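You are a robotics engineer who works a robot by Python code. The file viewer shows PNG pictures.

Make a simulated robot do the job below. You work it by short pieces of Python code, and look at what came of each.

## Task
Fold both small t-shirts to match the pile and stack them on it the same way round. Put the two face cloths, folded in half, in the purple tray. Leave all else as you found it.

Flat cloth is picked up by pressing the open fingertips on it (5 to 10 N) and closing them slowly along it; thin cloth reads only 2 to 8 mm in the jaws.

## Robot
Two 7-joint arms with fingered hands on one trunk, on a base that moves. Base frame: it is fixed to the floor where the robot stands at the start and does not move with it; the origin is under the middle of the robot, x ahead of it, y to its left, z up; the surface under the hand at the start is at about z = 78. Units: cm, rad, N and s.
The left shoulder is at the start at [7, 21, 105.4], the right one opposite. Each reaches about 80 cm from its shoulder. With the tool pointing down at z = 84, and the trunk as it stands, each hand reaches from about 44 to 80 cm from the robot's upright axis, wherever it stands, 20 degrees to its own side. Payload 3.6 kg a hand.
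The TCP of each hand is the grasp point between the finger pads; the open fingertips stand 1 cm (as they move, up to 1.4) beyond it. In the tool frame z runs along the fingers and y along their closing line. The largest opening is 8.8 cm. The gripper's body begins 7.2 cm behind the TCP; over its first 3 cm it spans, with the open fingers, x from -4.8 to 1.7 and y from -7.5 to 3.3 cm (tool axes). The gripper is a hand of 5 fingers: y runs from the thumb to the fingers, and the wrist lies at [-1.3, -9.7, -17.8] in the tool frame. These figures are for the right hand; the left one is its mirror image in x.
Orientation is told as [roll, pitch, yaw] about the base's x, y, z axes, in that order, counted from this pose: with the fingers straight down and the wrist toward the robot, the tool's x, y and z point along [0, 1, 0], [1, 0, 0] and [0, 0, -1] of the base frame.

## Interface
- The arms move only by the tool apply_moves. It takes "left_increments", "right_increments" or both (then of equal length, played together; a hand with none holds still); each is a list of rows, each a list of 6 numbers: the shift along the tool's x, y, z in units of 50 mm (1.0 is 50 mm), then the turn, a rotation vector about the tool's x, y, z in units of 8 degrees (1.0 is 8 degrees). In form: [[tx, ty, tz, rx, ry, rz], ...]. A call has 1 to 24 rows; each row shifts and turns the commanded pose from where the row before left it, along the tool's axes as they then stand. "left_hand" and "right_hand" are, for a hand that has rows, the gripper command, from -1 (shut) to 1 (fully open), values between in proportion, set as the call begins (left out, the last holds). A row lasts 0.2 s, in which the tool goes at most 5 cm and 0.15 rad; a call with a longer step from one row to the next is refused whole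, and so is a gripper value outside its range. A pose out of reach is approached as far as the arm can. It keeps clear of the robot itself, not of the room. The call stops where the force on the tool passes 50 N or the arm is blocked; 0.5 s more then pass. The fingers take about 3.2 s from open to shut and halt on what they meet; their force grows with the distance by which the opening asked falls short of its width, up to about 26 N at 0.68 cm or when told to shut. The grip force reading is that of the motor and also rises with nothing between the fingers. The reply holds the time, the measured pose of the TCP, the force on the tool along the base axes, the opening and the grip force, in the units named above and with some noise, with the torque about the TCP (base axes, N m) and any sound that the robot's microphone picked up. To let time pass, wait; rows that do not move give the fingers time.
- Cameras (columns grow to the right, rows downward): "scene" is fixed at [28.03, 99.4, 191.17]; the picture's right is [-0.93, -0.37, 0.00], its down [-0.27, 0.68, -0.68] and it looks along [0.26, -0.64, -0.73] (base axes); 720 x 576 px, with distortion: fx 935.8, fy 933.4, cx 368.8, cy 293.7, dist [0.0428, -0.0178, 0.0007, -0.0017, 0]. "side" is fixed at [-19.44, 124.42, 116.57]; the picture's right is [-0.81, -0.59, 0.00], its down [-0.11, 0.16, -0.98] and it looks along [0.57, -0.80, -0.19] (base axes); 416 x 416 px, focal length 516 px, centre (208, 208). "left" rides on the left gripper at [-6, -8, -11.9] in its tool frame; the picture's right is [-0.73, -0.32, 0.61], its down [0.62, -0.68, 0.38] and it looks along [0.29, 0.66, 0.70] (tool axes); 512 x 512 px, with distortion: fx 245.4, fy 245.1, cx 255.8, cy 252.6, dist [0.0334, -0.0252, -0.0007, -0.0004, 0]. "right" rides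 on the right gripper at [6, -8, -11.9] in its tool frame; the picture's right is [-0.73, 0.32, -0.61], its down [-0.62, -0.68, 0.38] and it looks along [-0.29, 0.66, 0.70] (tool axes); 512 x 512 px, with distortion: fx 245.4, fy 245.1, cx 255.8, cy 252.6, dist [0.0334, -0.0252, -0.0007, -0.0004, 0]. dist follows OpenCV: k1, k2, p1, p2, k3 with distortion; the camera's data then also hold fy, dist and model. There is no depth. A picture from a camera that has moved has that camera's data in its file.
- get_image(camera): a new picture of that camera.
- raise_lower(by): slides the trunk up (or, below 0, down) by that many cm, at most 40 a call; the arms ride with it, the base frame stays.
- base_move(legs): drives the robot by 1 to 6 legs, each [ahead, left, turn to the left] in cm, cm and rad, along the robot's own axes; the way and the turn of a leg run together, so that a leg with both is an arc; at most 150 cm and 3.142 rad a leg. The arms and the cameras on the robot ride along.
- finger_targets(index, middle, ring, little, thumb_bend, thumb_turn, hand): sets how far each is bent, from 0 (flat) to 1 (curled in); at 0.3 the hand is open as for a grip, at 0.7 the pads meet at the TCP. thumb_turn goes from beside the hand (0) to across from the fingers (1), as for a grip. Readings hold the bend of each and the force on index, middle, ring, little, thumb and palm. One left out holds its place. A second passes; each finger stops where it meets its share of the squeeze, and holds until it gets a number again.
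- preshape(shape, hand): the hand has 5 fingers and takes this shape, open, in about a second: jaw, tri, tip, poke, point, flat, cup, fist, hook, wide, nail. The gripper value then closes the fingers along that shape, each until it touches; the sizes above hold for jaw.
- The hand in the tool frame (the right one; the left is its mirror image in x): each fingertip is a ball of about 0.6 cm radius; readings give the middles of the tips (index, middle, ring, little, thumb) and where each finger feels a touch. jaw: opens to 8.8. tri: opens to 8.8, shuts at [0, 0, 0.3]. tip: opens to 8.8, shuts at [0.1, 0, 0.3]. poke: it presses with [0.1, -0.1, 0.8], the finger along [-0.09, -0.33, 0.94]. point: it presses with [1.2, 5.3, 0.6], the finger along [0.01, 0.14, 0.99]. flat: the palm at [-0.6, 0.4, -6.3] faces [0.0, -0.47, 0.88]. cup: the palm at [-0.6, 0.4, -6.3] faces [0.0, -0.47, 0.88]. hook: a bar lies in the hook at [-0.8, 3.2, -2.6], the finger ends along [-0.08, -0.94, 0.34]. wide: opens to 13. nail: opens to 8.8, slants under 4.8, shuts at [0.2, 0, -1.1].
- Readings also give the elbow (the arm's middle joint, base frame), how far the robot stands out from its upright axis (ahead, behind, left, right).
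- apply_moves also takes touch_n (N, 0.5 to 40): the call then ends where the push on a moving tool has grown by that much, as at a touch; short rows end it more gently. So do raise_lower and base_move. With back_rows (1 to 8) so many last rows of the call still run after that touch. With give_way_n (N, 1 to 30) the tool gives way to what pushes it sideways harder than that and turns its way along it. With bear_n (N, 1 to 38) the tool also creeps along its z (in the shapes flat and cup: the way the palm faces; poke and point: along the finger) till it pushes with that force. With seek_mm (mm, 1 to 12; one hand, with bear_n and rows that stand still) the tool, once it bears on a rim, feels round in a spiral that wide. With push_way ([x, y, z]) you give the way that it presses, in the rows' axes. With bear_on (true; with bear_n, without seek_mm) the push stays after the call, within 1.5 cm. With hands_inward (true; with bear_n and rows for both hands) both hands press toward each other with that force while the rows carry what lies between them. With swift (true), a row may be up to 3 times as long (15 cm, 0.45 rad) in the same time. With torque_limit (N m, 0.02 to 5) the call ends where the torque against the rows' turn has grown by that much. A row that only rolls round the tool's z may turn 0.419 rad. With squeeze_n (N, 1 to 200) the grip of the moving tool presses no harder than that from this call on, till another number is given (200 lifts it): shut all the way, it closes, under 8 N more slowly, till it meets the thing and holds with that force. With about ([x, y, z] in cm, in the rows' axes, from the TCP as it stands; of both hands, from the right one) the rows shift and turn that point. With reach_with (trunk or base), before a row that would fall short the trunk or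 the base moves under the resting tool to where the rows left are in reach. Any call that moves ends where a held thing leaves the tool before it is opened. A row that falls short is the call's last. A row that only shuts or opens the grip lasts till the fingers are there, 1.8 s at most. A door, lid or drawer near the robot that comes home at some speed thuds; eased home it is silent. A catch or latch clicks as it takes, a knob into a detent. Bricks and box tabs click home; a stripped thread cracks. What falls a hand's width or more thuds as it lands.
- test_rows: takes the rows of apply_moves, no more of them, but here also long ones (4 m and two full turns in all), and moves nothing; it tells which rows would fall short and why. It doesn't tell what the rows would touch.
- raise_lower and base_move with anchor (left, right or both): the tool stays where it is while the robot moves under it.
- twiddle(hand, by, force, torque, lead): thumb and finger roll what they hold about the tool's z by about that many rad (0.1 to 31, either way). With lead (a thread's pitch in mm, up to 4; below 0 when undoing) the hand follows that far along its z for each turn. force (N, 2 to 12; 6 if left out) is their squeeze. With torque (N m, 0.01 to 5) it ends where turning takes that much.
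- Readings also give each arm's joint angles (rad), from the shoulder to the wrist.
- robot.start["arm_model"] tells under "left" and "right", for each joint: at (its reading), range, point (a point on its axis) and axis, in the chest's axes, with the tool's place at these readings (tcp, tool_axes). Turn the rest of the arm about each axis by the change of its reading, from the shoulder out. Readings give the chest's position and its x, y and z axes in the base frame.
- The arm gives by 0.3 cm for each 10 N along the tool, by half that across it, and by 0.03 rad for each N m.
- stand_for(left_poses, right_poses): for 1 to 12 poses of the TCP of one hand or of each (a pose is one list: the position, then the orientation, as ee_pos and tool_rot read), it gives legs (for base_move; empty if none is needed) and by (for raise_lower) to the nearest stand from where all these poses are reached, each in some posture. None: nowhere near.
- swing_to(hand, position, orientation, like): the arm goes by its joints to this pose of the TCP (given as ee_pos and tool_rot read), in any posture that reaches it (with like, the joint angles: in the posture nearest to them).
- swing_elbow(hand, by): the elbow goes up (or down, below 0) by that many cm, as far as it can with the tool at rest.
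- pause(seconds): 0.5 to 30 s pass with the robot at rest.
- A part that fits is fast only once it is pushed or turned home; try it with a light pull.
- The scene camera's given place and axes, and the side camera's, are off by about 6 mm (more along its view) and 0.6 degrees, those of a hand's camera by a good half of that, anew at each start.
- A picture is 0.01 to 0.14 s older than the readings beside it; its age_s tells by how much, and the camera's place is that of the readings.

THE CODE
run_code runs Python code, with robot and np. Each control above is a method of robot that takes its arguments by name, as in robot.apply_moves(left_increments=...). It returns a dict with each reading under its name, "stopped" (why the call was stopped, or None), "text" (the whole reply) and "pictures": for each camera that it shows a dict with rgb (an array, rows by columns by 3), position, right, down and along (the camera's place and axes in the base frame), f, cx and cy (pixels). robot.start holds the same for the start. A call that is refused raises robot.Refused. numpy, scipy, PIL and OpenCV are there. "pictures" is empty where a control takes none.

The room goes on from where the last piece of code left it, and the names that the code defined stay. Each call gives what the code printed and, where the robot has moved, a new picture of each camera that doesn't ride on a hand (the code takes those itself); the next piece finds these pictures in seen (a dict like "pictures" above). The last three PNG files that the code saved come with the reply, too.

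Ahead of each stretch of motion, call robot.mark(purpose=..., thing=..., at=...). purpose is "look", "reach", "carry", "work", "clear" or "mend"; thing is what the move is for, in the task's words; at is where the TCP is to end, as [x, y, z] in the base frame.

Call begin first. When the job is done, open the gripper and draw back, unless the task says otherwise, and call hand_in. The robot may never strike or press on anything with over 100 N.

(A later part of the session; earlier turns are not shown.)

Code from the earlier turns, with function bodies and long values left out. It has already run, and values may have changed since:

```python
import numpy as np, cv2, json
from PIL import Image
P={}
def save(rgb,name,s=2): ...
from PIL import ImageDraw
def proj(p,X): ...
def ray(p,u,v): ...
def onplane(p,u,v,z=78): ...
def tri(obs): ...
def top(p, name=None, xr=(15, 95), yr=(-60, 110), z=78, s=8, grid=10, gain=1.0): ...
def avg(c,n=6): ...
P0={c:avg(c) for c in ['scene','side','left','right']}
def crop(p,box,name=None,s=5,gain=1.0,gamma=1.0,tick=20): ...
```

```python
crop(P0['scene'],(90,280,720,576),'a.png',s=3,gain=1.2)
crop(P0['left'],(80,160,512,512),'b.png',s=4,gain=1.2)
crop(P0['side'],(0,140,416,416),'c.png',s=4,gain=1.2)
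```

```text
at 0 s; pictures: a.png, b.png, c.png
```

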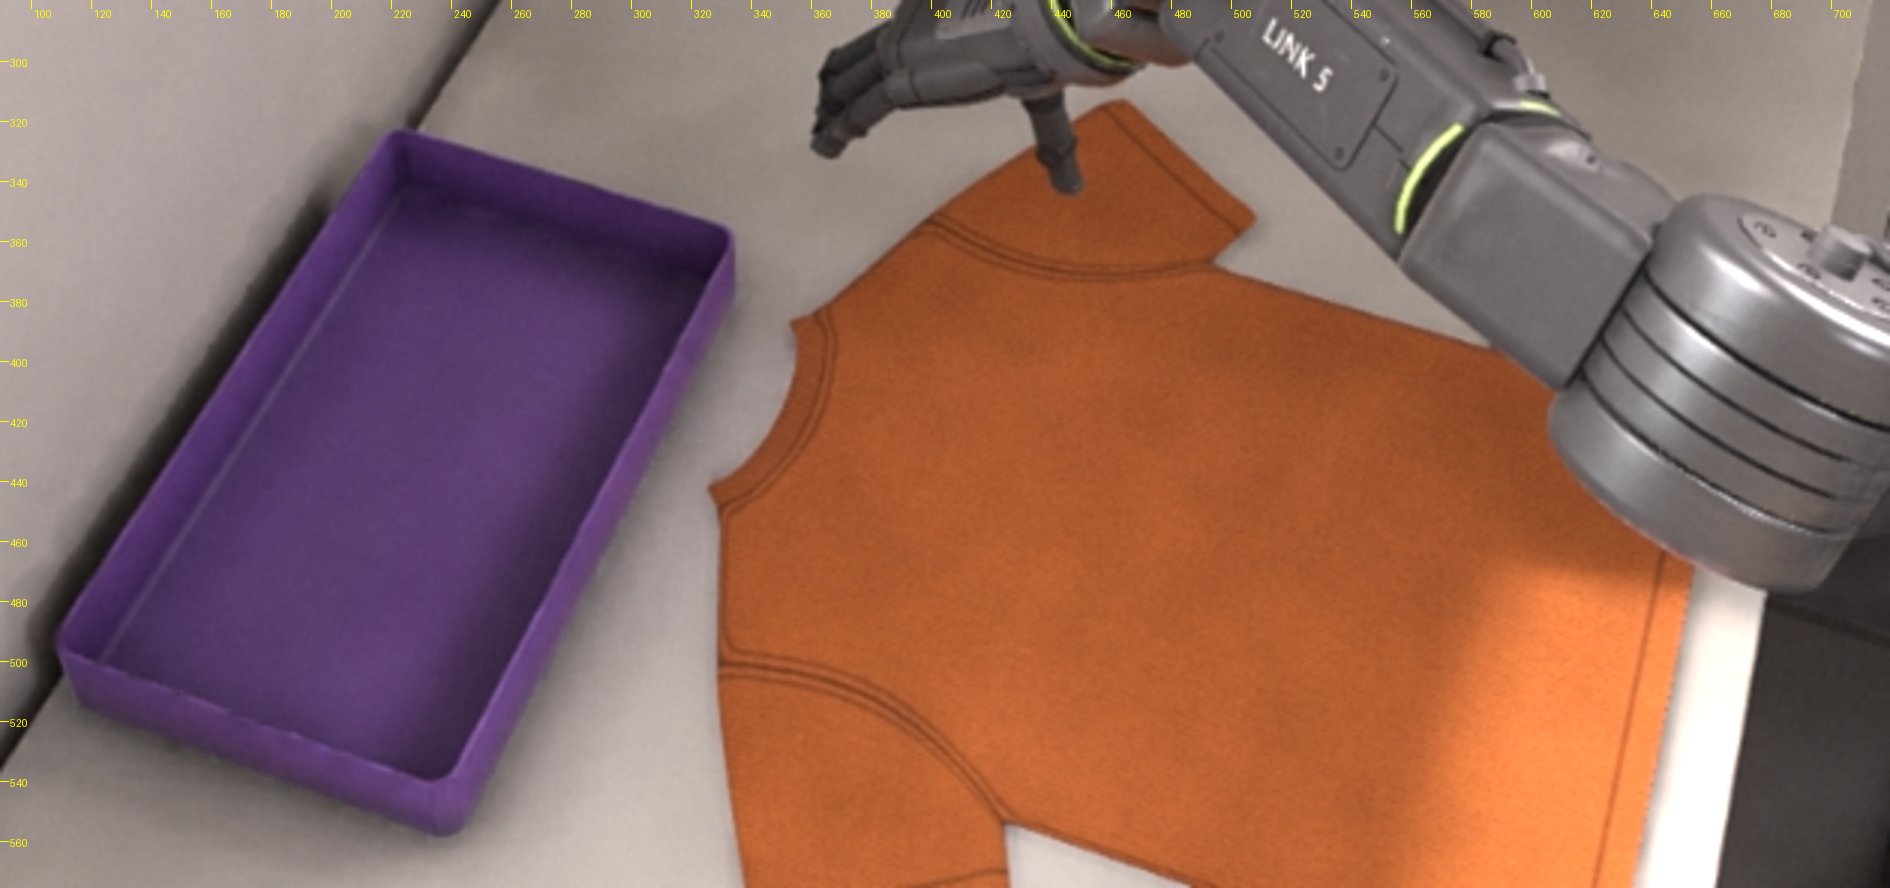

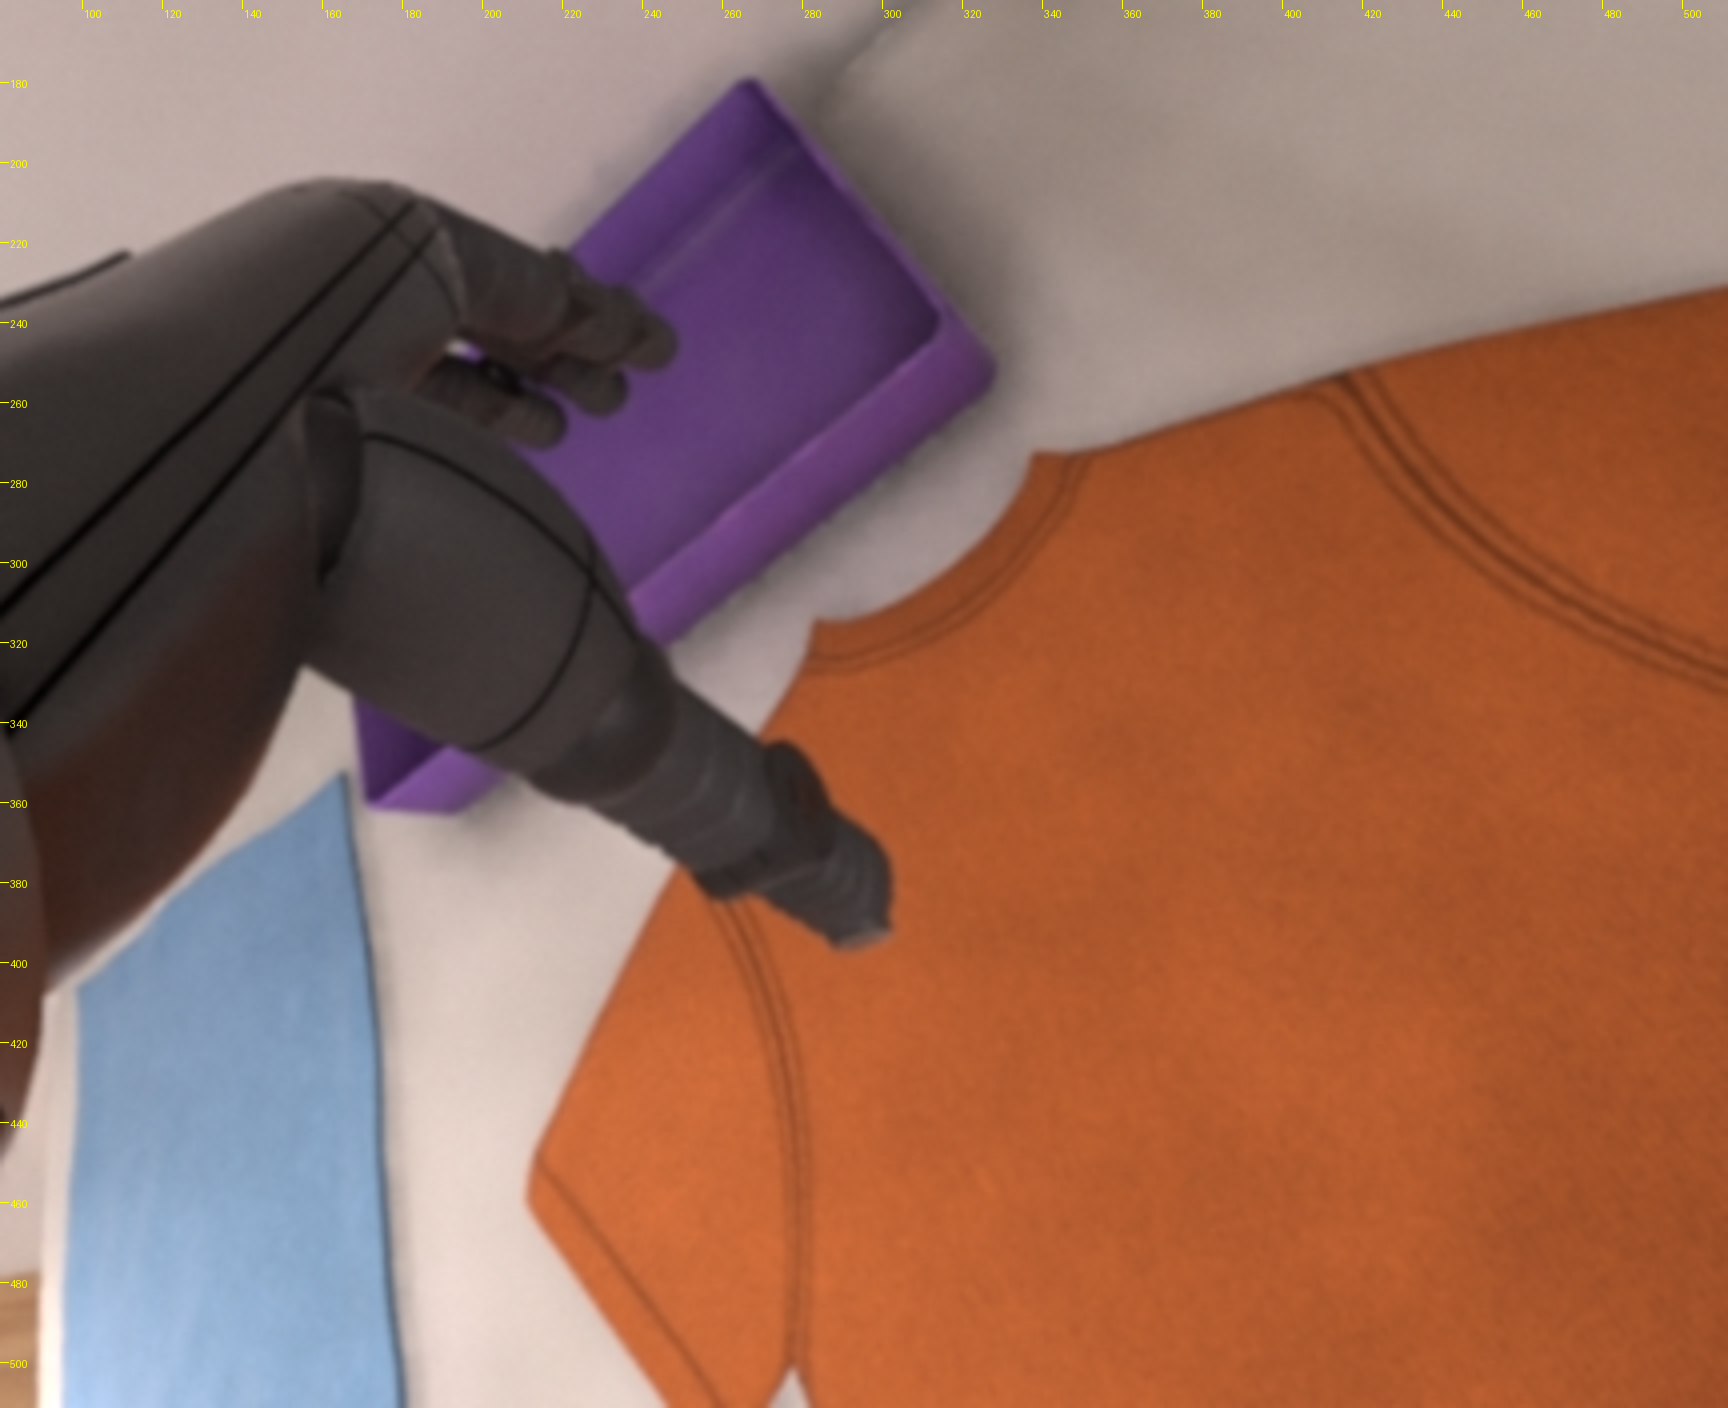

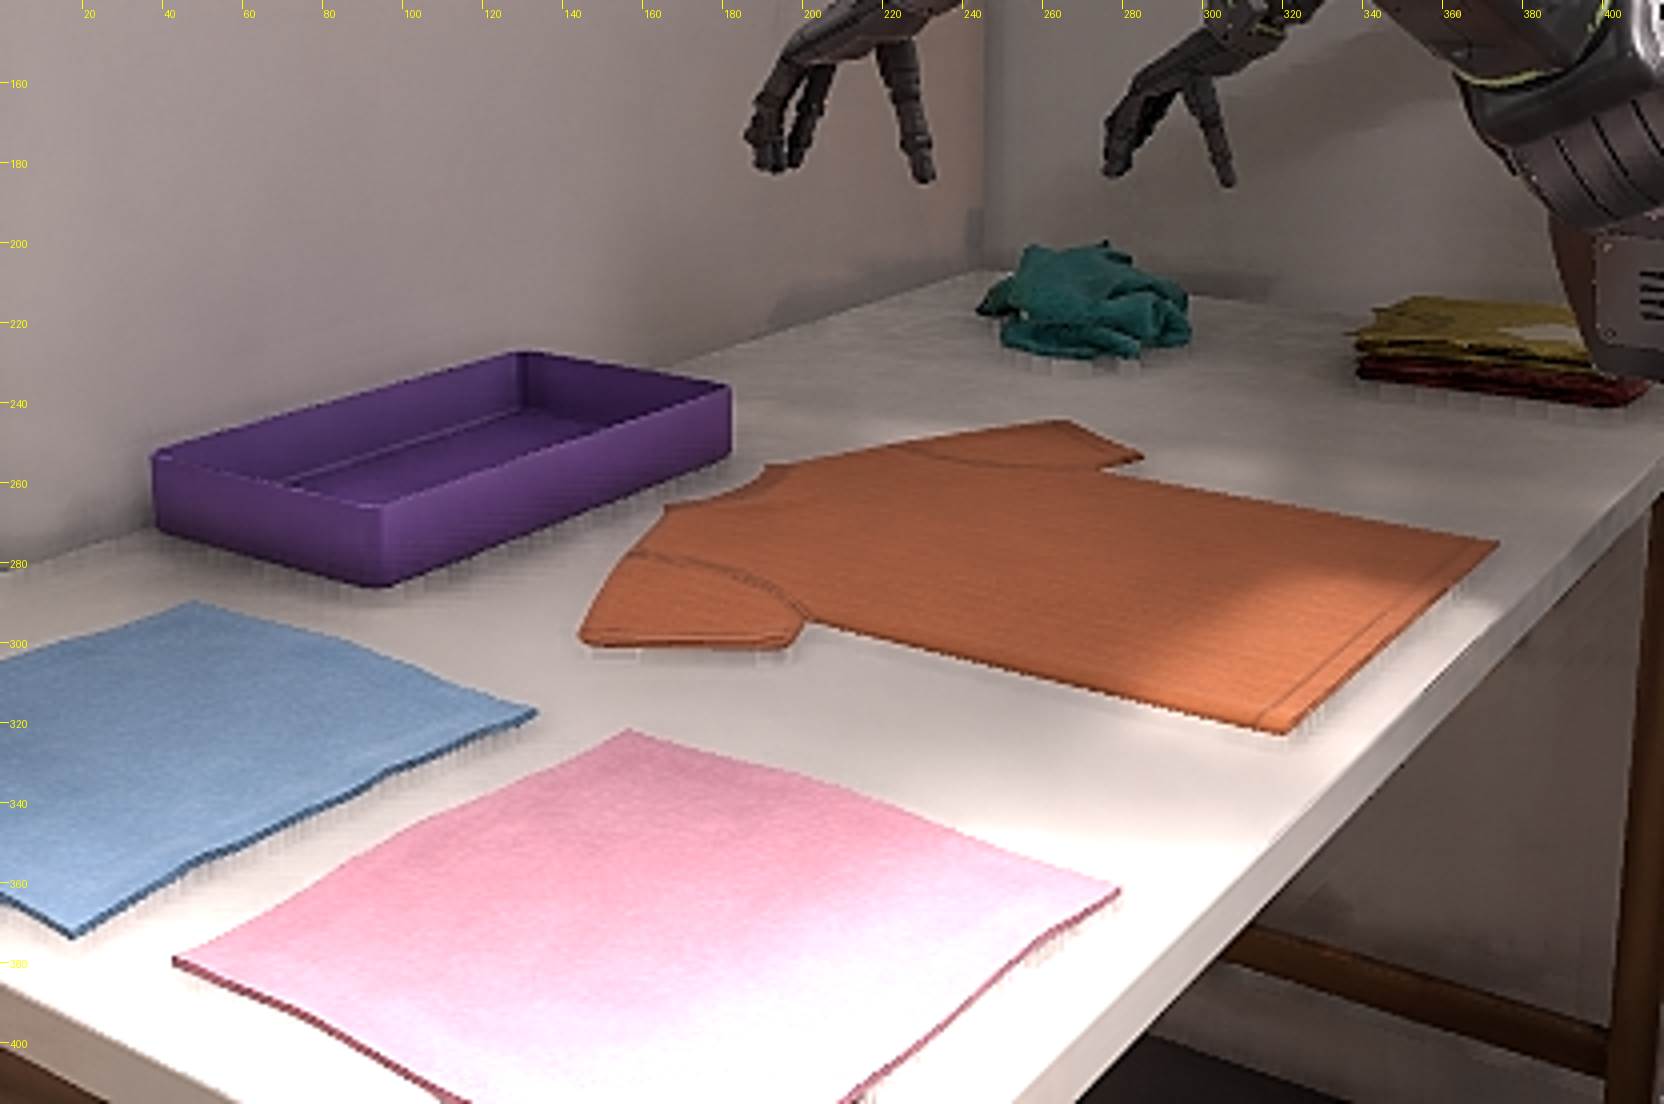

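```python
from scipy.spatial.transform import Rotation as Rot
from scipy.optimize import least_squares
R0=np.array([[0,1,0],[1,0,0],[0,0,-1.]]).T
def Rof(rpy): return Rot.from_euler('xyz',rpy).as_matrix()@R0
def rpyof(R): return Rot.from_matrix(R@R0.T).as_euler('xyz')
def cp(box,s,d): return {k:(box[0]+v[0]/s-.5,box[1]+v[1]/s-.5) for k,v in d.items()}
OB={'scene':cp((90,280),3,dict(colR=(791,322),colL=(709,488),pitL=(1005,822),pitR=(1213,263),slRlo=(1257,217),slRup=(1120,98),shR=(928,219),shL=(718,666),thL=(1067,180),tFR=(400,131),tNR=(731,232),tNL=(443,783),tFL=(60,645))),
'left':cp((80,160),4,dict(colR=(1033,452),colL=(815,620),pitL=(793,1366),slLup=(526,1200),shR=(1343,376),tFR=(750,80),tNR=(943,322),tNL=(368,806),bFR=(345,771),bFL=(78,990))),
'side':cp((0,140),4,dict(colR=(767,465),colL=(665,507),pitL=(806,619),pitR=(1100,470),slRlo=(1144,456),slRup=(1068,420),slLup=(579,638),slLlo=(789,646),hemR=(1499,541),hemL=(1284,732),shL=(628,553),bFR=(194,601),bNR=(537,709),bNL=(72,933),pFR=(630,729),pNR=(1120,886),pFL=(173,957),thL=(924,173),thR=(1228,180),tFR=(523,352),tNR=(729,386),tNL=(378,507),tFL=(154,454),tab=(985,268)))}
OB['scene']['thR']=(524.5,167); OB['scene']['tab']=(368.5,106)
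S=robot.start
known={'thL':np.array(S['left_ee_pos'])+Rof(S['left_tool_rot'])@np.array(S['left_fingertips'][4]),'thR':np.array(S['right_ee_pos'])+Rof(S['right_tool_rot'])@np.array(S['right_fingertips'][4])}
names=sorted({k for o in OB.values() for k in o}-set(known))
def adj(p,c):
    q=dict(p); R=Rot.from_rotvec(c[3:]).as_matrix()
    q['position']=np.asarray(p['position'])+c[:3]
    for k in ['right','down','along']: q[k]=R@np.asarray(p[k])
    return q
cams=['scene','side','left']
x0=[0]*18+[78.0,83.]
for n in names:
    c=[c for c in cams if n in OB[c]][0]; x0+=list(onplane(P0[c],*OB[c][n],83 if n[0]=='t' and n!='tab' else 78)[:2])
def pts(x):
    d=dict(known)
    for i,n in enumerate(names):
        z=x[19] if (n[0]=='t' and n!='tab') else x[18]+(0 if n=='tab' else 0.35)
        d[n]=np.array([x[20+2*i],x[21+2*i],z])
    return d
def res(x):
    d=pts(x); r=[]
    for i,c in enumerate(cams):
        q=adj(P0[c],x[6*i:6*i+6]); sg=(0.5,0.008) if c!='left' else (0.2,0.004)
        r+=list(x[6*i:6*i+3]/sg[0])+list(x[6*i+3:6*i+6]/sg[1])
        for n,uv in OB[c].items(): r+=list((proj(q,d[n])-uv)/(1.2 if n[0]=='t' and n[1]!='h' else 0.6))
    r.append((x[18]-78)/0.5)
    return np.array(r)
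sol=least_squares(res,x0); x=sol.x
print(np.round(x[:20],4),np.sqrt(np.mean(sol.fun**2)))
PT=pts(x)
for k,v in PT.items(): print(k,np.round(v,1))
CAL={'scene':x[:6],'side':x[6:12]}
def cal(p,c): return adj(p,CAL[c]) if c in CAL else p
```

```text
[-6.00100e-01 -2.17000e-01  1.04900e-01  9.00000e-04  1.29000e-02
  2.50000e-03 -2.13300e-01 -2.95700e-01 -1.78000e-02 -1.30000e-03
 -3.80000e-03 -2.60000e-03 -3.01700e-01 -2.93200e-01  1.52000e-01
 -5.00000e-04  4.60000e-03 -6.20000e-03  7.81965e+01  8.32493e+01] 0.5661231467118458
thL [46.4 23.3 99.4]
thR [ 47.6 -21.5  93.5]
bFL [69.3 84.6 78.5]
bFR [69.3 58.9 78.5]
bNL [43.8 83.8 78.5]
bNR [44.4 58.8 78.5]
colL [60.3 30.9 78.5]
colR [60.5 20.4 78.5]
hemL [15.  41.2 78.5]
hemR [16.   8.5 78.5]
pFL [39.4 82.8 78.5]
pFR [39.3 58.  78.5]
pNR [14.2 58.4 78.5]
pitL [41.4 41.8 78.5]
pitR [42.   8.6 78.5]
shL [56.  39.5 78.5]
shR [56.5 11.6 78.5]
slLlo [39.6 45.6 78.5]
slLup [48.5 51.2 78.5]
slRlo [40.8  4.7 78.5]
slRup [49.9 -0.5 78.5]
tFL [81.6 51.9 83.2]
tFR [82.2 20.1 83.2]
tNL [63.2 51.5 83.2]
tNR [64.  19.7 83.2]
tab [ 85.2 -46.9  78.2]
at 0 s; pictures: none, as the robot has not moved
```

```python
sc=cal(P0['scene'],'scene'); sd=cal(P0['side'],'side')
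A=cp((550,140),7,dict(cL=(115,500),cR=(148,262),sL=(200,607),sR=(265,163),bR=(995,272),bL=(985,715),dT=(553,428),dB=(955,497),redA=(160,668),redB=(965,818)))
B=cp((230,180),7,dict(cL=(742,303),cR=(791,262),sR=(865,240),dT=(1008,298),redA=(765,380),redB=(1230,430)))
for k in B: print(k,tri([(sc,*A[k]),(sd,*B[k])]))
for k in A: print(k,np.round(onplane(sc,*A[k],82.5),1))
# wall corner
def vline(obs):
    M=[];b=[]
    for p,u,v in obs:
        o,d=ray(p,u,v); n=np.array([-d[1],d[0]]); n/=np.linalg.norm(n); M.append(n); b.append(n@o[:2])
    return np.linalg.lstsq(np.array(M),np.array(b),rcond=None)[0]
print('corner',vline([(sc,368,30),(sd,248.5,100)]), vline([(sc,368,30),(sd,248.5,100),(P0['right'],0,0)][:2]))
print('sill',tri([(sc,180,60),(sd,123,44)]))
top(sc,'t1.png',xr=(10,50),yr=(-55,-10),z=82.5,s=20,grid=5,gain=1.8)
crop(P0['right'],(0,0,512,512),'b.png',s=2,gain=1.8)
crop(P0['scene'],(300,0,720,300),'c.png',s=3,gain=1.8)
```

```text
cL (array([ 40.18467356, -27.70102966,  81.23029926]), [0.05609978142185432, 0.05609978142186801])
cR (array([ 41.591058  , -37.02156188,  81.31399513]), [0.011258658470445567, 0.011258658470445732])
sR (array([ 39.66361756, -41.47197197,  81.85949859]), [0.028247494729478285, 0.028247494729460344])
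dT (array([ 30.53191635, -34.47932627,  81.43116478]), [0.027290505383503364, 0.02729050538350585])
redA (array([ 37.94018193, -25.11094483,  78.51705642]), [0.06147826941033863, 0.061478269410338085])
redB (array([ 18.58006779, -27.16812028,  78.73332485]), [0.12550235529616882, 0.12550235529616643])
cL [ 40.  -26.3  82.5]
cR [ 41.4 -35.6  82.5]
sL [ 37.1 -23.3  82.5]
sR [ 39.6 -40.7  82.5]
bR [ 21.3 -43.5  82.5]
bL [ 18.9 -26.8  82.5]
dT [ 30.5 -33.2  82.5]
dB [ 20.8 -34.4  82.5]
redA [ 37.5 -20.8  82.5]
redB [ 18.8 -23.   82.5]
corner [ 87.69836879 -52.4151421 ] [ 87.69836879 -52.4151421 ]
sill (array([ 79.36024544,  24.06951645, 132.93993091]), [0.09276546244447358, 0.09276546244447091])
at 0 s; pictures: t1.png, b.png, c.png
```

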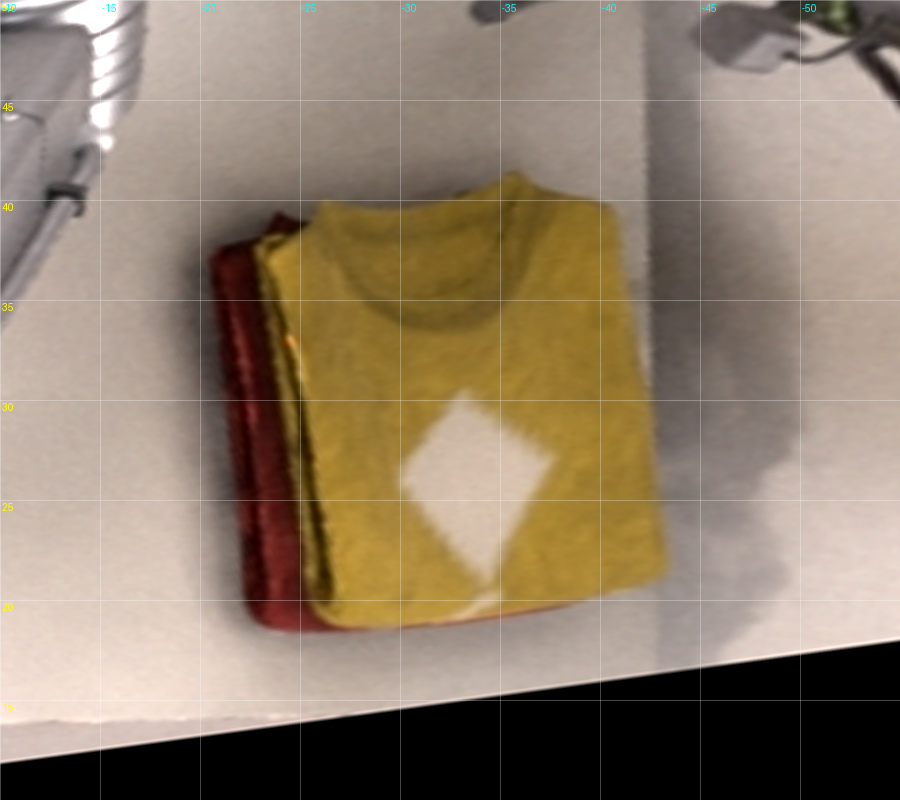

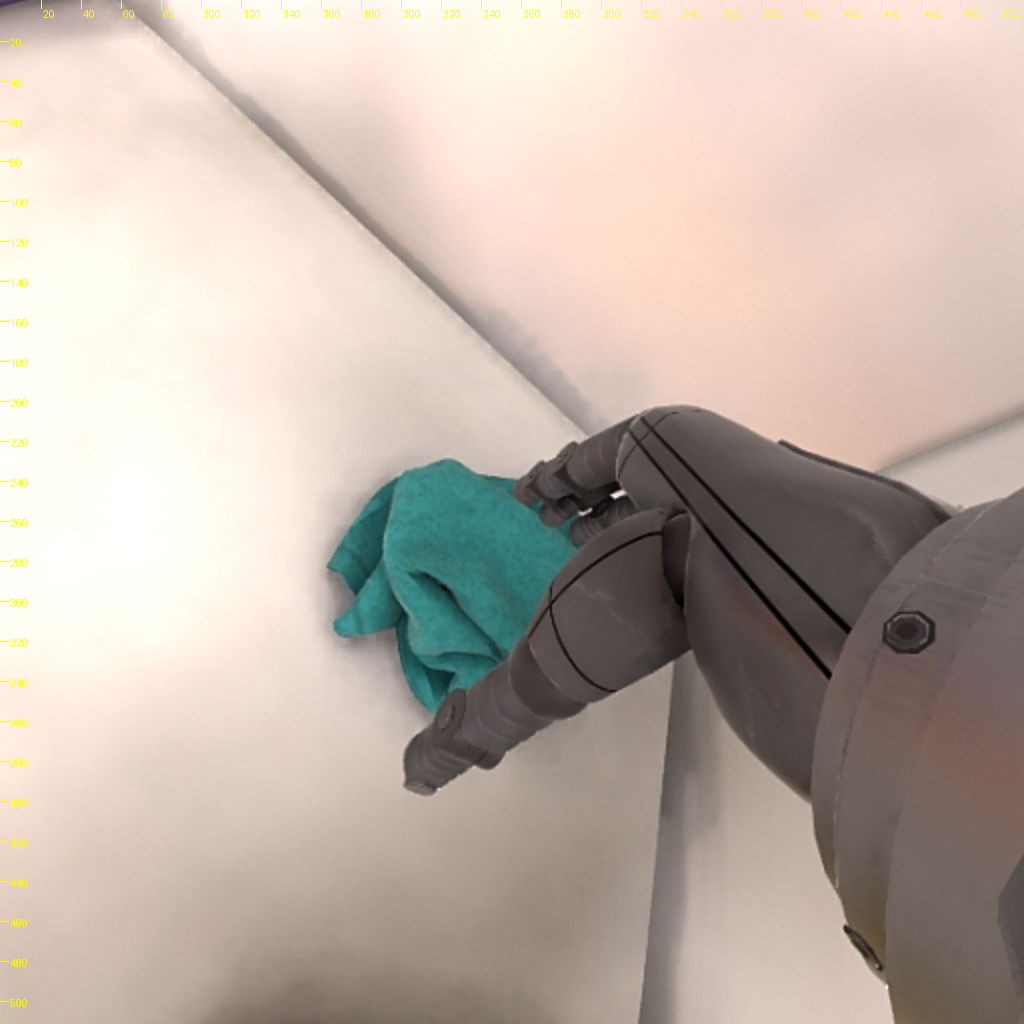

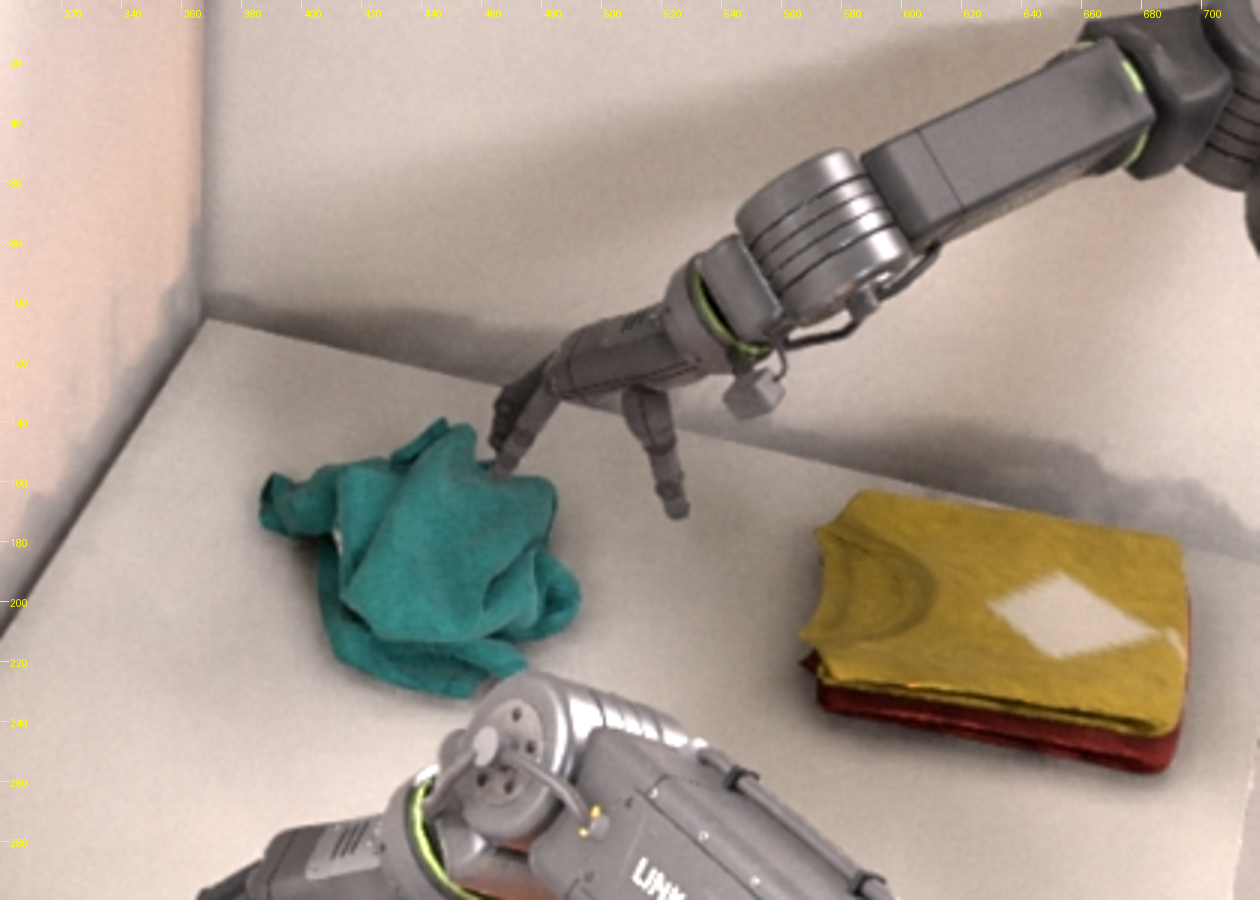

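```python
print('corner',vline([(sc,368,30),(P0['right'],476,219.5)]),vline([(sc,368,30),(P0['right'],505,205)]),vline([(sd,248.5,100),(P0['right'],476,219.5)]))
AM=robot.start['arm_model']
def rv(a,t):
    K=np.array([[0,-a[2],a[1]],[a[2],0,-a[0]],[-a[1],a[0],0]]); return np.eye(3)+np.sin(t)*K+(1-np.cos(t))*K@K
MD={}
for h in ['left','right']:
    m=AM[h]; ax=np.array(m['axis']); ax/=np.linalg.norm(ax,axis=1)[:,None]
    MD[h]=dict(q0=np.array(m['at']),lim=np.array(m['range']),pt=np.array(m['point']),ax=ax,tcp=np.array(m['tcp']),R=Rot.from_matrix(np.array(m['tool_axes']).T).as_matrix())
def fk(h,q):
    m=MD[h]; R=np.eye(3); t=np.zeros(3); ps=[];as_=[]
    for i in range(7):
        ps.append(R@m['pt'][i]+t); as_.append(R@m['ax'][i])
        Ri=rv(m['ax'][i],q[i]-m['q0'][i]); ti=m['pt'][i]-Ri@m['pt'][i]
        t=R@ti+t; R=R@Ri
    return R@m['tcp']+t,R@m['R'],np.array(ps),np.array(as_)
def chest(stand):
    x,y,hd,z=stand; return np.array([x,y,z]),Rot.from_euler('z',hd).as_matrix()
def ik(h,p,R,stand,q,it=60,center=0.02):
    c,C=chest(stand); p=C.T@(np.asarray(p)-c); R=C.T@R; lim=MD[h]['lim']; q=np.array(q,float)
    mid=lim.mean(1); half=(lim[:,1]-lim[:,0])/2
    for k in range(it):
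        t,Rt,ps,as_=fk(h,q)
        e=np.r_[(p-t)/30,Rot.from_matrix(R@Rt.T).as_rotvec()]
        if np.linalg.norm(e)<1e-3 and k>3: break
        J=np.r_[np.cross(as_,t-ps).T/30,as_.T]
        u=(q-mid)/half; W=1/(1+30*np.abs(u)**12)
        Ji=(W[:,None]*J.T)@np.linalg.inv((J*W)@J.T+1e-3*np.eye(6))
        dq=Ji@e+(np.eye(7)-Ji@J)@(-center*5*u**5)
        n=np.abs(dq).max()
        if n>0.3: dq*=0.3/n
        q=np.clip(q+dq,lim[:,0],lim[:,1])
    t,Rt,ps,as_=fk(h,q)
    err=np.linalg.norm(p-t)+30*Rot.from_matrix(R@Rt.T).magnitude()
    return q,err,(C@ps.T).T+c,float(np.min(np.minimum(q-lim[:,0],lim[:,1]-q)))
for h in ['left','right']:
    t,R,ps,_=fk(h,S[h+'_joint angles']); print(t,np.round(ps,1).tolist())
def RR(yaw=0,pitch=0,roll=0):
    # deg: yaw about vertical; pitch>0 : fingers point forward (away from wrist); roll>0: fingers point to hand's left
    return Rot.from_euler('z',yaw,degrees=True).as_matrix()@Rot.from_euler('y',-pitch,degrees=True).as_matrix()@Rot.from_euler('x',roll,degrees=True).as_matrix()@R0
print(RR(0,30,0)[:,2],RR(0,0,30)[:,2])
qL=np.array(S['left_joint angles']);qR=np.array(S['right_joint angles'])
def sweep(h,stand,p,q0,pitch=0):
    out={}
    for sgn in (1,-1):
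        q=q0.copy()
        for yaw in range(0,181,15):
            q,e,ps,m=ik(h,p,RR(sgn*yaw,pitch),stand,q)
            out[sgn*yaw]=(e,m)
            if e>0.5: break
    ok=[k for k,v in out.items() if v[0]<0.5]
    return (min(ok),max(ok)) if ok else None
for bx in (0,-15,-25):
  for dz in (0,12,24):
    st=(bx,25,0,105.4+dz)
    print(st,[ (p[:2],sweep('left',st,p,qL),sweep('right',st,p,qR)) for p in ([17,9,79],[49,1,79],[17,25,79],[49,32,79])])
```

```text
corner [ 86.84438483 -50.26704859] [ 86.51880697 -49.44809681] [ 85.9395567  -49.52278099]
[50.90387064 23.30372015 -5.69515702] [[6.7, 14.2, 0.0], [6.7, 21.0, 0.0], [9.6, 27.9, 5.4], [19.1, 42.8, 18.0], [27.5, 38.0, 17.1], [41.1, 24.6, 12.0], [44.5, 24.6, 7.7]]
[ 52.10922968 -21.6147165  -11.59742789] [[6.7, -14.2, 0.0], [6.7, -21.0, 0.0], [11.2, -28.8, 2.0], [24.0, -45.6, 6.8], [31.5, -39.4, 7.0], [42.4, -22.8, 6.2], [45.7, -22.9, 1.8]]
[ 0.5        0.        -0.8660254] [ 0.         0.5       -0.8660254]
(0, 25, 0, 105.4) [([17, 9], None, None), ([49, 1], None, (-105, 30)), ([17, 25], None, None), ([49, 32], None, (-60, 60))]
(0, 25, 0, 117.4) [([17, 9], None, None), ([49, 1], None, (-135, 30)), ([17, 25], None, None), ([49, 32], None, (-60, 60))]
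(0, 25, 0, 129.4) [([17, 9], None, None), ([49, 1], None, None), ([17, 25], None, None), ([49, 32], None, (-45, 60))]
(-15, 25, 0, 105.4) [([17, 9], None, None), ([49, 1], None, (-75, 15)), ([17, 25], None, (-180, 90)), ([49, 32], None, (-30, 45))]
(-15, 25, 0, 117.4) [([17, 9], None, None), ([49, 1], None, (-90, 15)), ([17, 25], None, (-180, 15)), ([49, 32], None, (-15, 30))]
(-15, 25, 0, 129.4) [([17, 9], None, None), ([49, 1], None, (-45, 0)), ([17, 25], None, (-180, 0)), ([49, 32], None, None)]
(-25, 25, 0, 105.4) [([17, 9], None, (-180, 45)), ([49, 1], None, (-45, 0)), ([17, 25], None, (-105, 75)), ([49, 32], None, None)]
(-25, 25, 0, 117.4) [([17, 9], None, (-180, 60)), ([49, 1], None, None), ([17, 25], None, (-105, 75)), ([49, 32], None, None)]
(-25, 25, 0, 129.4) [([17, 9], None, None), ([49, 1], None, None), ([17, 25], None, (-90, 0)), ([49, 32], None, None)]
at 0 s; pictures: none, as the robot has not moved
```

```python
import os,importlib
print(os.cpu_count(),[m for m in ['numba','torch','matplotlib','skimage','jax','mujoco'] if importlib.util.find_spec(m)])
for h in ['left','right']:
    t,R,ps,a=fk(h,np.zeros(7)); print(h,np.round(t,1),np.round(ps,2).tolist(),np.round(a,3).tolist(),np.round(R,3).tolist())
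```

```text
2 ['mujoco']
left [  4.   19.8 -79.8] [[6.73, 14.24, 0.03], [6.73, 21.03, 0.03], [6.76, 21.03, -9.18], [9.72, 21.03, -30.64], [6.83, 21.03, -39.97], [6.88, 21.03, -59.77], [6.9, 21.03, -65.28]] [[0.0, -1.0, 0.0], [1.0, 0.0, 0.002], [-0.003, 0.0, 1.0], [-0.0, -1.0, 0.0], [-0.003, 0.0, 1.0], [-0.0, -1.0, -0.0], [-0.002, 0.0, 1.0]] [[-0.0, 0.8, -0.6], [1.0, -0.0, -0.0], [-0.0, -0.6, -0.8]]
right [  4.  -19.8 -79.8] [[6.73, -14.23, 0.03], [6.73, -21.03, 0.03], [6.75, -21.02, -9.17], [9.71, -21.02, -30.64], [6.83, -21.01, -39.97], [6.88, -21.01, -59.77], [6.89, -21.02, -65.26]] [[0.0, -1.0, 0.0], [-1.0, 0.0, -0.002], [0.002, 0.0, -1.0], [0.0, -1.0, 0.0], [0.002, -0.0, -1.0], [0.0, -1.0, 0.0], [0.002, -0.0, -1.0]] [[-0.0, 0.8, -0.6], [1.0, 0.0, -0.0], [-0.0, -0.6, -0.8]]
at 0 s; pictures: none, as the robot has not moved
```

```python
LIM=MD['left']['lim']; 
Z={}
for h in ['left','right']:
    t,R,ps,a=fk(h,np.zeros(7)); Z[h]=dict(S=ps[1],wt=R.T@(ps[5]-t),R=R,sg=1 if h=='left' else -1)
E0=np.array([2.92,0,-30.67]); F0=np.array([-2.92,0,-29.13])
def Ry(t): return np.array([[np.cos(t),0,np.sin(t)],[0,1,0],[-np.sin(t),0,np.cos(t)]])
wrap=lambda a:(a+np.pi)%(2*np.pi)-np.pi
PSI=np.radians(np.arange(-180,180,3.))
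def aik(h,p,R,stand,psi=PSI):
    """all postures: q [4,n,7], margin [4,n], elbow [n,3] (world), wrist"""
    c,C=chest(stand); p=C.T@(np.asarray(p,float)-c); R=C.T@R; z=Z[h]; s=z['sg']
    W=p+R@z['wt']; d=W-z['S']; L=np.linalg.norm(d)
    a=np.linalg.norm(E0);b=np.linalg.norm(F0)
    cs=(L*L-a*a-b*b)/(2*a*b)
    if abs(cs)>1: return None
    off=np.arctan2(2.92,30.67)+np.arctan2(2.92,29.13)
    q4=np.arccos(cs)+off
    R4=Ry(-q4); w0=E0+R4@F0; u0=w0/np.linalg.norm(w0); v0=E0-u0*(E0@u0); v0/=np.linalg.norm(v0)
    B0=np.stack([u0,v0,np.cross(u0,v0)],1)
    u=d/L; r1=np.array([0,0,-1.])+u*u[2]; r1/=np.linalg.norm(r1); r2=np.cross(u,r1)*s
    v=np.cos(psi)[:,None]*r1+np.sin(psi)[:,None]*r2
    B=np.stack([np.tile(u,(len(psi),1)),v,np.cross(u,v)],2); R3=B@B0.T
    e=Rot.from_matrix(R3).as_euler('YXZ'); e2=np.stack([wrap(e[:,0]+np.pi),wrap(np.pi-e[:,1]),wrap(e[:,2]+np.pi)],1)
    Rw=np.transpose(R3@R4,(0,2,1))@(R@z['R'].T)
    w=Rot.from_matrix(Rw).as_euler('ZYZ'); w2=np.stack([wrap(w[:,0]+np.pi),-w[:,1],wrap(w[:,2]+np.pi)],1)
    Q=np.array([np.c_[-E[:,0],s*E[:,1],s*E[:,2],np.full(len(psi),q4),s*V[:,0],-V[:,1],s*V[:,2]] for E in (e,e2) for V in (w,w2)])
    if s<0: pass
    M=np.minimum(Q-LIM[:,0],LIM[:,1]-Q).min(2)
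    return Q,M,(R3@E0+z['S'])@C.T+c,C@W+c
import warnings; warnings.filterwarnings('ignore')
st0=(0.27,0,0,105.39)
for h,q in (('left',qL),('right',qR)):
    Q,M,E,W=aik(h,S[h+'_ee_pos'],Rof(S[h+'_tool_rot']),st0)
    i=np.unravel_index(np.argmin(np.abs(Q-q).sum(2)),M.shape); print(h,i,np.round(Q[i],2),q,np.degrees(PSI[i[1]]),E[i[1]])
    for b in range(4):
        ok=M[b]>0; print(b,np.degrees(PSI[ok]).round().tolist()[::3])
```

```text
left (np.int64(2), np.int64(100)) [-0.52  2.29  0.65  2.02  1.57 -0.92  1.04] [-0.496  2.297  0.625  2.026  1.574 -0.901  1.047] 119.99999999999999 [ 19.69496305  42.94114491 122.96750529]
0 [87.0, 96.0, 105.0, 114.0, 123.0]
1 [87.0, 96.0, 105.0, 114.0, 123.0]
2 [93.0, 102.0, 111.0, 120.0, 129.0, 138.0]
3 [93.0, 102.0, 111.0, 120.0, 129.0, 138.0]
right (np.int64(1), np.int64(93)) [ 1.99  1.01 -1.88  2.03 -1.92  1.19 -2.03] [ 1.988  1.016 -1.871  2.044 -1.925  1.197 -2.028] 99.0 [ 24.42508789 -45.49843798 112.26376758]
0 [84.0, 93.0, 102.0, 111.0, 120.0]
1 [84.0, 93.0, 102.0, 111.0, 120.0]
2 [99.0, 108.0, 117.0, 126.0, 135.0]
3 [99.0, 108.0, 117.0, 126.0, 135.0]
at 0 s; pictures: none, as the robot has not moved
```

```python
PS2=np.radians(np.arange(-30,160,6.))
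def feas(h,p,R,stand,br=(0,1),mg=0.08):
    r=aik(h,p,R,stand,PS2)
    if r is None: return False
    return (r[1][list(br)]>mg).any()
def yawstr(h,p,stand,pitch=0,br=(0,1)):
    return ''.join(('#' if feas(h,p,RR(y,pitch),stand,br) else '.')+('|' if y in(-15,0) else '') for y in range(-135,136,15))
for cz in (110,120,130,138):
    print('chest z',cz,' left arm; yaw -135..135; columns y=-15,0,20,40')
    for xx in (25,32,40,48,56,64,72):
        print(xx,'  '.join(yawstr('left',[xx,yy,79],(0,0,0,cz)) for yy in (-15,0,20,40)))
```

```text
chest z 110  left arm; yaw -135..135; columns y=-15,0,20,40
25 #######..|.|.........  ###......|.|......###  ###......|.|.......##  ...######|.|.........
32 #########|.|.........  #########|#|#########  ######...|.|.......##  ..#######|#|#........
40 #########|#|.........  #########|#|#####....  #########|#|#........  ..#######|#|###......
48 #########|#|#........  #########|#|####.....  #########|#|####.....  ..#######|#|####.....
56 ...######|#|#........  .########|#|####.....  .########|#|#####....  ....#####|#|######...
64 .......#.|.|.........  ....#####|#|###......  ....#####|#|#####....  ......###|#|######...
72 .........|.|.........  .........|.|.........  .......##|#|###......  .........|.|##.......
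chest z 120  left arm; yaw -135..135; columns y=-15,0,20,40
25 #########|.|.........  #########|#|.......##  #######..|.|..#.....#  #########|#|####.....
32 #########|.|.........  #########|#|.......##  #########|#|###....##  #########|#|####.....
40 #########|#|.........  #########|#|####.....  #########|#|##....###  #########|#|#####....
48 .########|#|#........  #########|#|####.....  #########|#|######...  ..#######|#|#######..
56 ....#####|#|.........  ..#######|#|####.....  ..#######|#|######...  .....####|#|#######..
64 .........|.|.........  .....####|#|##.......  .....####|#|#####....  ........#|#|#####....
72 .........|.|.........  .........|.|.........  .........|.|.........  .........|.|.........
chest z 130  left arm; yaw -135..135; columns y=-15,0,20,40
25 #########|#|.........  #########|#|#......##  #########|#|####...##  #########|#|#########
32 #########|#|.........  #########|#|##.....##  #########|#|####...##  #########|#|#########
40 .########|#|.........  #########|#|###......  #########|#|#########  #########|#|#########
48 ....#####|#|.........  .########|#|####.....  #########|#|########.  ....#####|#|#########
56 .........|.|.........  ....#####|#|###......  ....#####|#|######...  .......##|#|######...
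64 .........|.|.........  .........|.|.........  .......##|#|###......  .........|.|.........
72 .........|.|.........  .........|.|.........  .........|.|.........  .........|.|.........
chest z 138  left arm; yaw -135..135; columns y=-15,0,20,40
25 #########|#|#........  #########|#|##.....##  #########|#|#####.###  #########|#|#########
32 .########|#|.........  #########|#|###......  #########|#|#########  #########|#|#########
40 ...######|.|.........  #########|#|####.....  #########|#|#########  ....#####|#|#########
48 .........|.|.........  ....#####|#|###......  ...######|#|######...  .......##|#|#######..
56 .........|.|.........  .........|.|.........  .......##|#|###......  .........|.|###......
64 .........|.|.........  .........|.|.........  .........|.|.........  .........|.|.........
72 .........|.|.........  .........|.|.........  .........|.|.........  .........|.|.........
at 0 s; pictures: none, as the robot has not moved
```

```python
def best(h,p,R,stand,br):
    r=aik(h,p,R,stand,PS2)
    if r is None: return -9,None
    Q,M,E,W=r; M2=M[list(br)]; i=np.unravel_index(np.argmax(M2),M2.shape)
    return M2[i],Q[br[i[0]],i[1]]
def pathm(h,poses,stand):
    return [round(float(min(best(h,p,R,stand,(b,))[0] for p,R in poses)),2) for b in range(4)]
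F1L=[([17,10.5,79.2],RR(-90)),([17,17,84],RR(-90,20)),([17,21,80],RR(-90,35))]
F1R=[([49.5,2,79.2],RR(85)),([49.5,16,90],RR(85,-10)),([49.5,29,80],RR(85,-25))]
F2R=[([17,39.5,79.2],RR(90)),([17,33,84],RR(90,20)),([17,29,80],RR(90,35))]
F2L=[([48.5,48.5,79.2],RR(-85)),([48.5,34,90],RR(-85,-10)),([48.5,21,80],RR(-85,-25))]
for bx in (-6,-10,-14):
  for cz in (110,116,122):
    for hd in (0,0.3):
        st=(bx,25,hd,cz); st2=(bx,25,-hd,cz)
        print(st,pathm('left',F1L,st),pathm('right',F1R,st),'|',pathm('left',F2L,st2),pathm('right',F2R,st2))
def ps(L): return [list(map(float,p))+list(map(float,rpyof(R))) for p,R in L]
print(robot.stand_for(left_poses=ps(F1L),right_poses=ps(F1R))['text'])
print(robot.stand_for(left_poses=ps(F1L+F2L),right_poses=ps(F1R+F2R))['text'])
```

```text
(-6, 25, 0, 110) [0.06, 0.06, -0.53, -0.53] [0.36, 0.36, -0.57, -0.57] | [0.38, 0.38, -0.54, -0.54] [0.06, 0.06, -0.53, -0.53]
(-6, 25, 0.3, 110) [0.26, 0.24, -2.1, -2.1] [0.41, 0.28, -0.19, -0.19] | [0.42, 0.24, -0.18, -0.18] [0.26, 0.24, -2.1, -2.1]
(-6, 25, 0, 116) [0.19, 0.19, -0.64, -0.64] [0.34, 0.34, -2.2, -2.2] | [0.36, 0.36, -2.19, -2.19] [0.19, 0.19, -0.64, -0.64]
(-6, 25, 0.3, 116) [0.34, 0.22, -2.0, -2.0] [0.49, 0.28, -0.29, -0.29] | [0.48, 0.26, -0.27, -0.27] [0.34, 0.22, -2.0, -2.0]
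(-6, 25, 0, 122) [0.35, 0.3, -0.56, -0.56] [0.24, 0.24, -2.26, -2.26] | [0.3, 0.3, -2.24, -2.24] [0.35, 0.3, -0.56, -0.56]
(-6, 25, 0.3, 122) [0.37, 0.22, -1.92, -1.92] [0.55, 0.34, -0.4, -0.4] | [0.56, 0.28, -0.39, -0.39] [0.37, 0.22, -1.92, -1.92]
(-10, 25, 0, 110) [0.17, 0.17, -0.5, -0.5] [0.19, 0.19, -2.25, -2.25] | [0.25, 0.25, -2.21, -2.21] [0.17, 0.17, -0.5, -0.5]
(-10, 25, 0.3, 110) [0.31, 0.2, -2.14, -2.14] [0.41, 0.41, -0.26, -0.26] | [0.42, 0.38, -0.24, -0.24] [0.31, 0.2, -2.14, -2.14]
(-10, 25, 0, 116) [0.29, 0.29, -0.57, -0.57] [-9.0, -9.0, -9.0, -9.0] | [0.11, 0.11, -2.29, -2.29] [0.29, 0.29, -0.57, -0.57]
(-10, 25, 0.3, 116) [0.34, 0.17, -2.05, -2.05] [0.48, 0.45, -0.35, -0.35] | [0.49, 0.4, -0.33, -0.33] [0.34, 0.17, -2.05, -2.05]
(-10, 25, 0, 122) [0.44, 0.41, -0.68, -0.68] [-9.0, -9.0, -9.0, -9.0] | [-9.0, -9.0, -9.0, -9.0] [0.44, 0.41, -0.68, -0.68]
(-10, 25, 0.3, 122) [0.34, 0.27, -1.97, -1.97] [0.48, 0.52, -0.46, -0.46] | [0.5, 0.48, -0.43, -0.43] [0.34, 0.27, -1.97, -1.97]
(-14, 25, 0, 110) [0.29, 0.29, -0.46, -0.46] [-9.0, -9.0, -9.0, -9.0] | [-9.0, -9.0, -9.0, -9.0] [0.29, 0.29, -0.46, -0.46]
(-14, 25, 0.3, 110) [0.3, 0.1, -2.12, -2.12] [0.34, 0.37, -0.34, -0.34] | [0.36, 0.38, -0.32, -0.32] [0.3, 0.1, -2.12, -2.12]
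(-14, 25, 0, 116) [0.4, 0.36, -0.53, -0.53] [-9.0, -9.0, -9.0, -9.0] | [-9.0, -9.0, -9.0, -9.0] [0.4, 0.36, -0.53, -0.53]
(-14, 25, 0.3, 116) [0.3, 0.23, -2.08, -2.08] [0.36, 0.41, -0.44, -0.44] | [0.39, 0.43, -0.4, -0.4] [0.3, 0.23, -2.08, -2.08]
(-14, 25, 0, 122) [0.55, 0.4, -0.69, -0.69] [-9.0, -9.0, -9.0, -9.0] | [-9.0, -9.0, -9.0, -9.0] [0.55, 0.4, -0.69, -0.69]
(-14, 25, 0.3, 122) [0.3, 0.29, -2.01, -2.01] [0.19, 0.19, -0.72, -0.72] | [0.37, 0.42, -0.59, -0.59] [0.3, 0.29, -2.01, -2.01]
legs: [[0.0, 7.5, 0.0], [0.0, 0.0, 0.524]]
by: 0.0
legs: [[7.5, 22.5, 0.0]]
by: 20.0
at 0 s; pictures: scene, side
```

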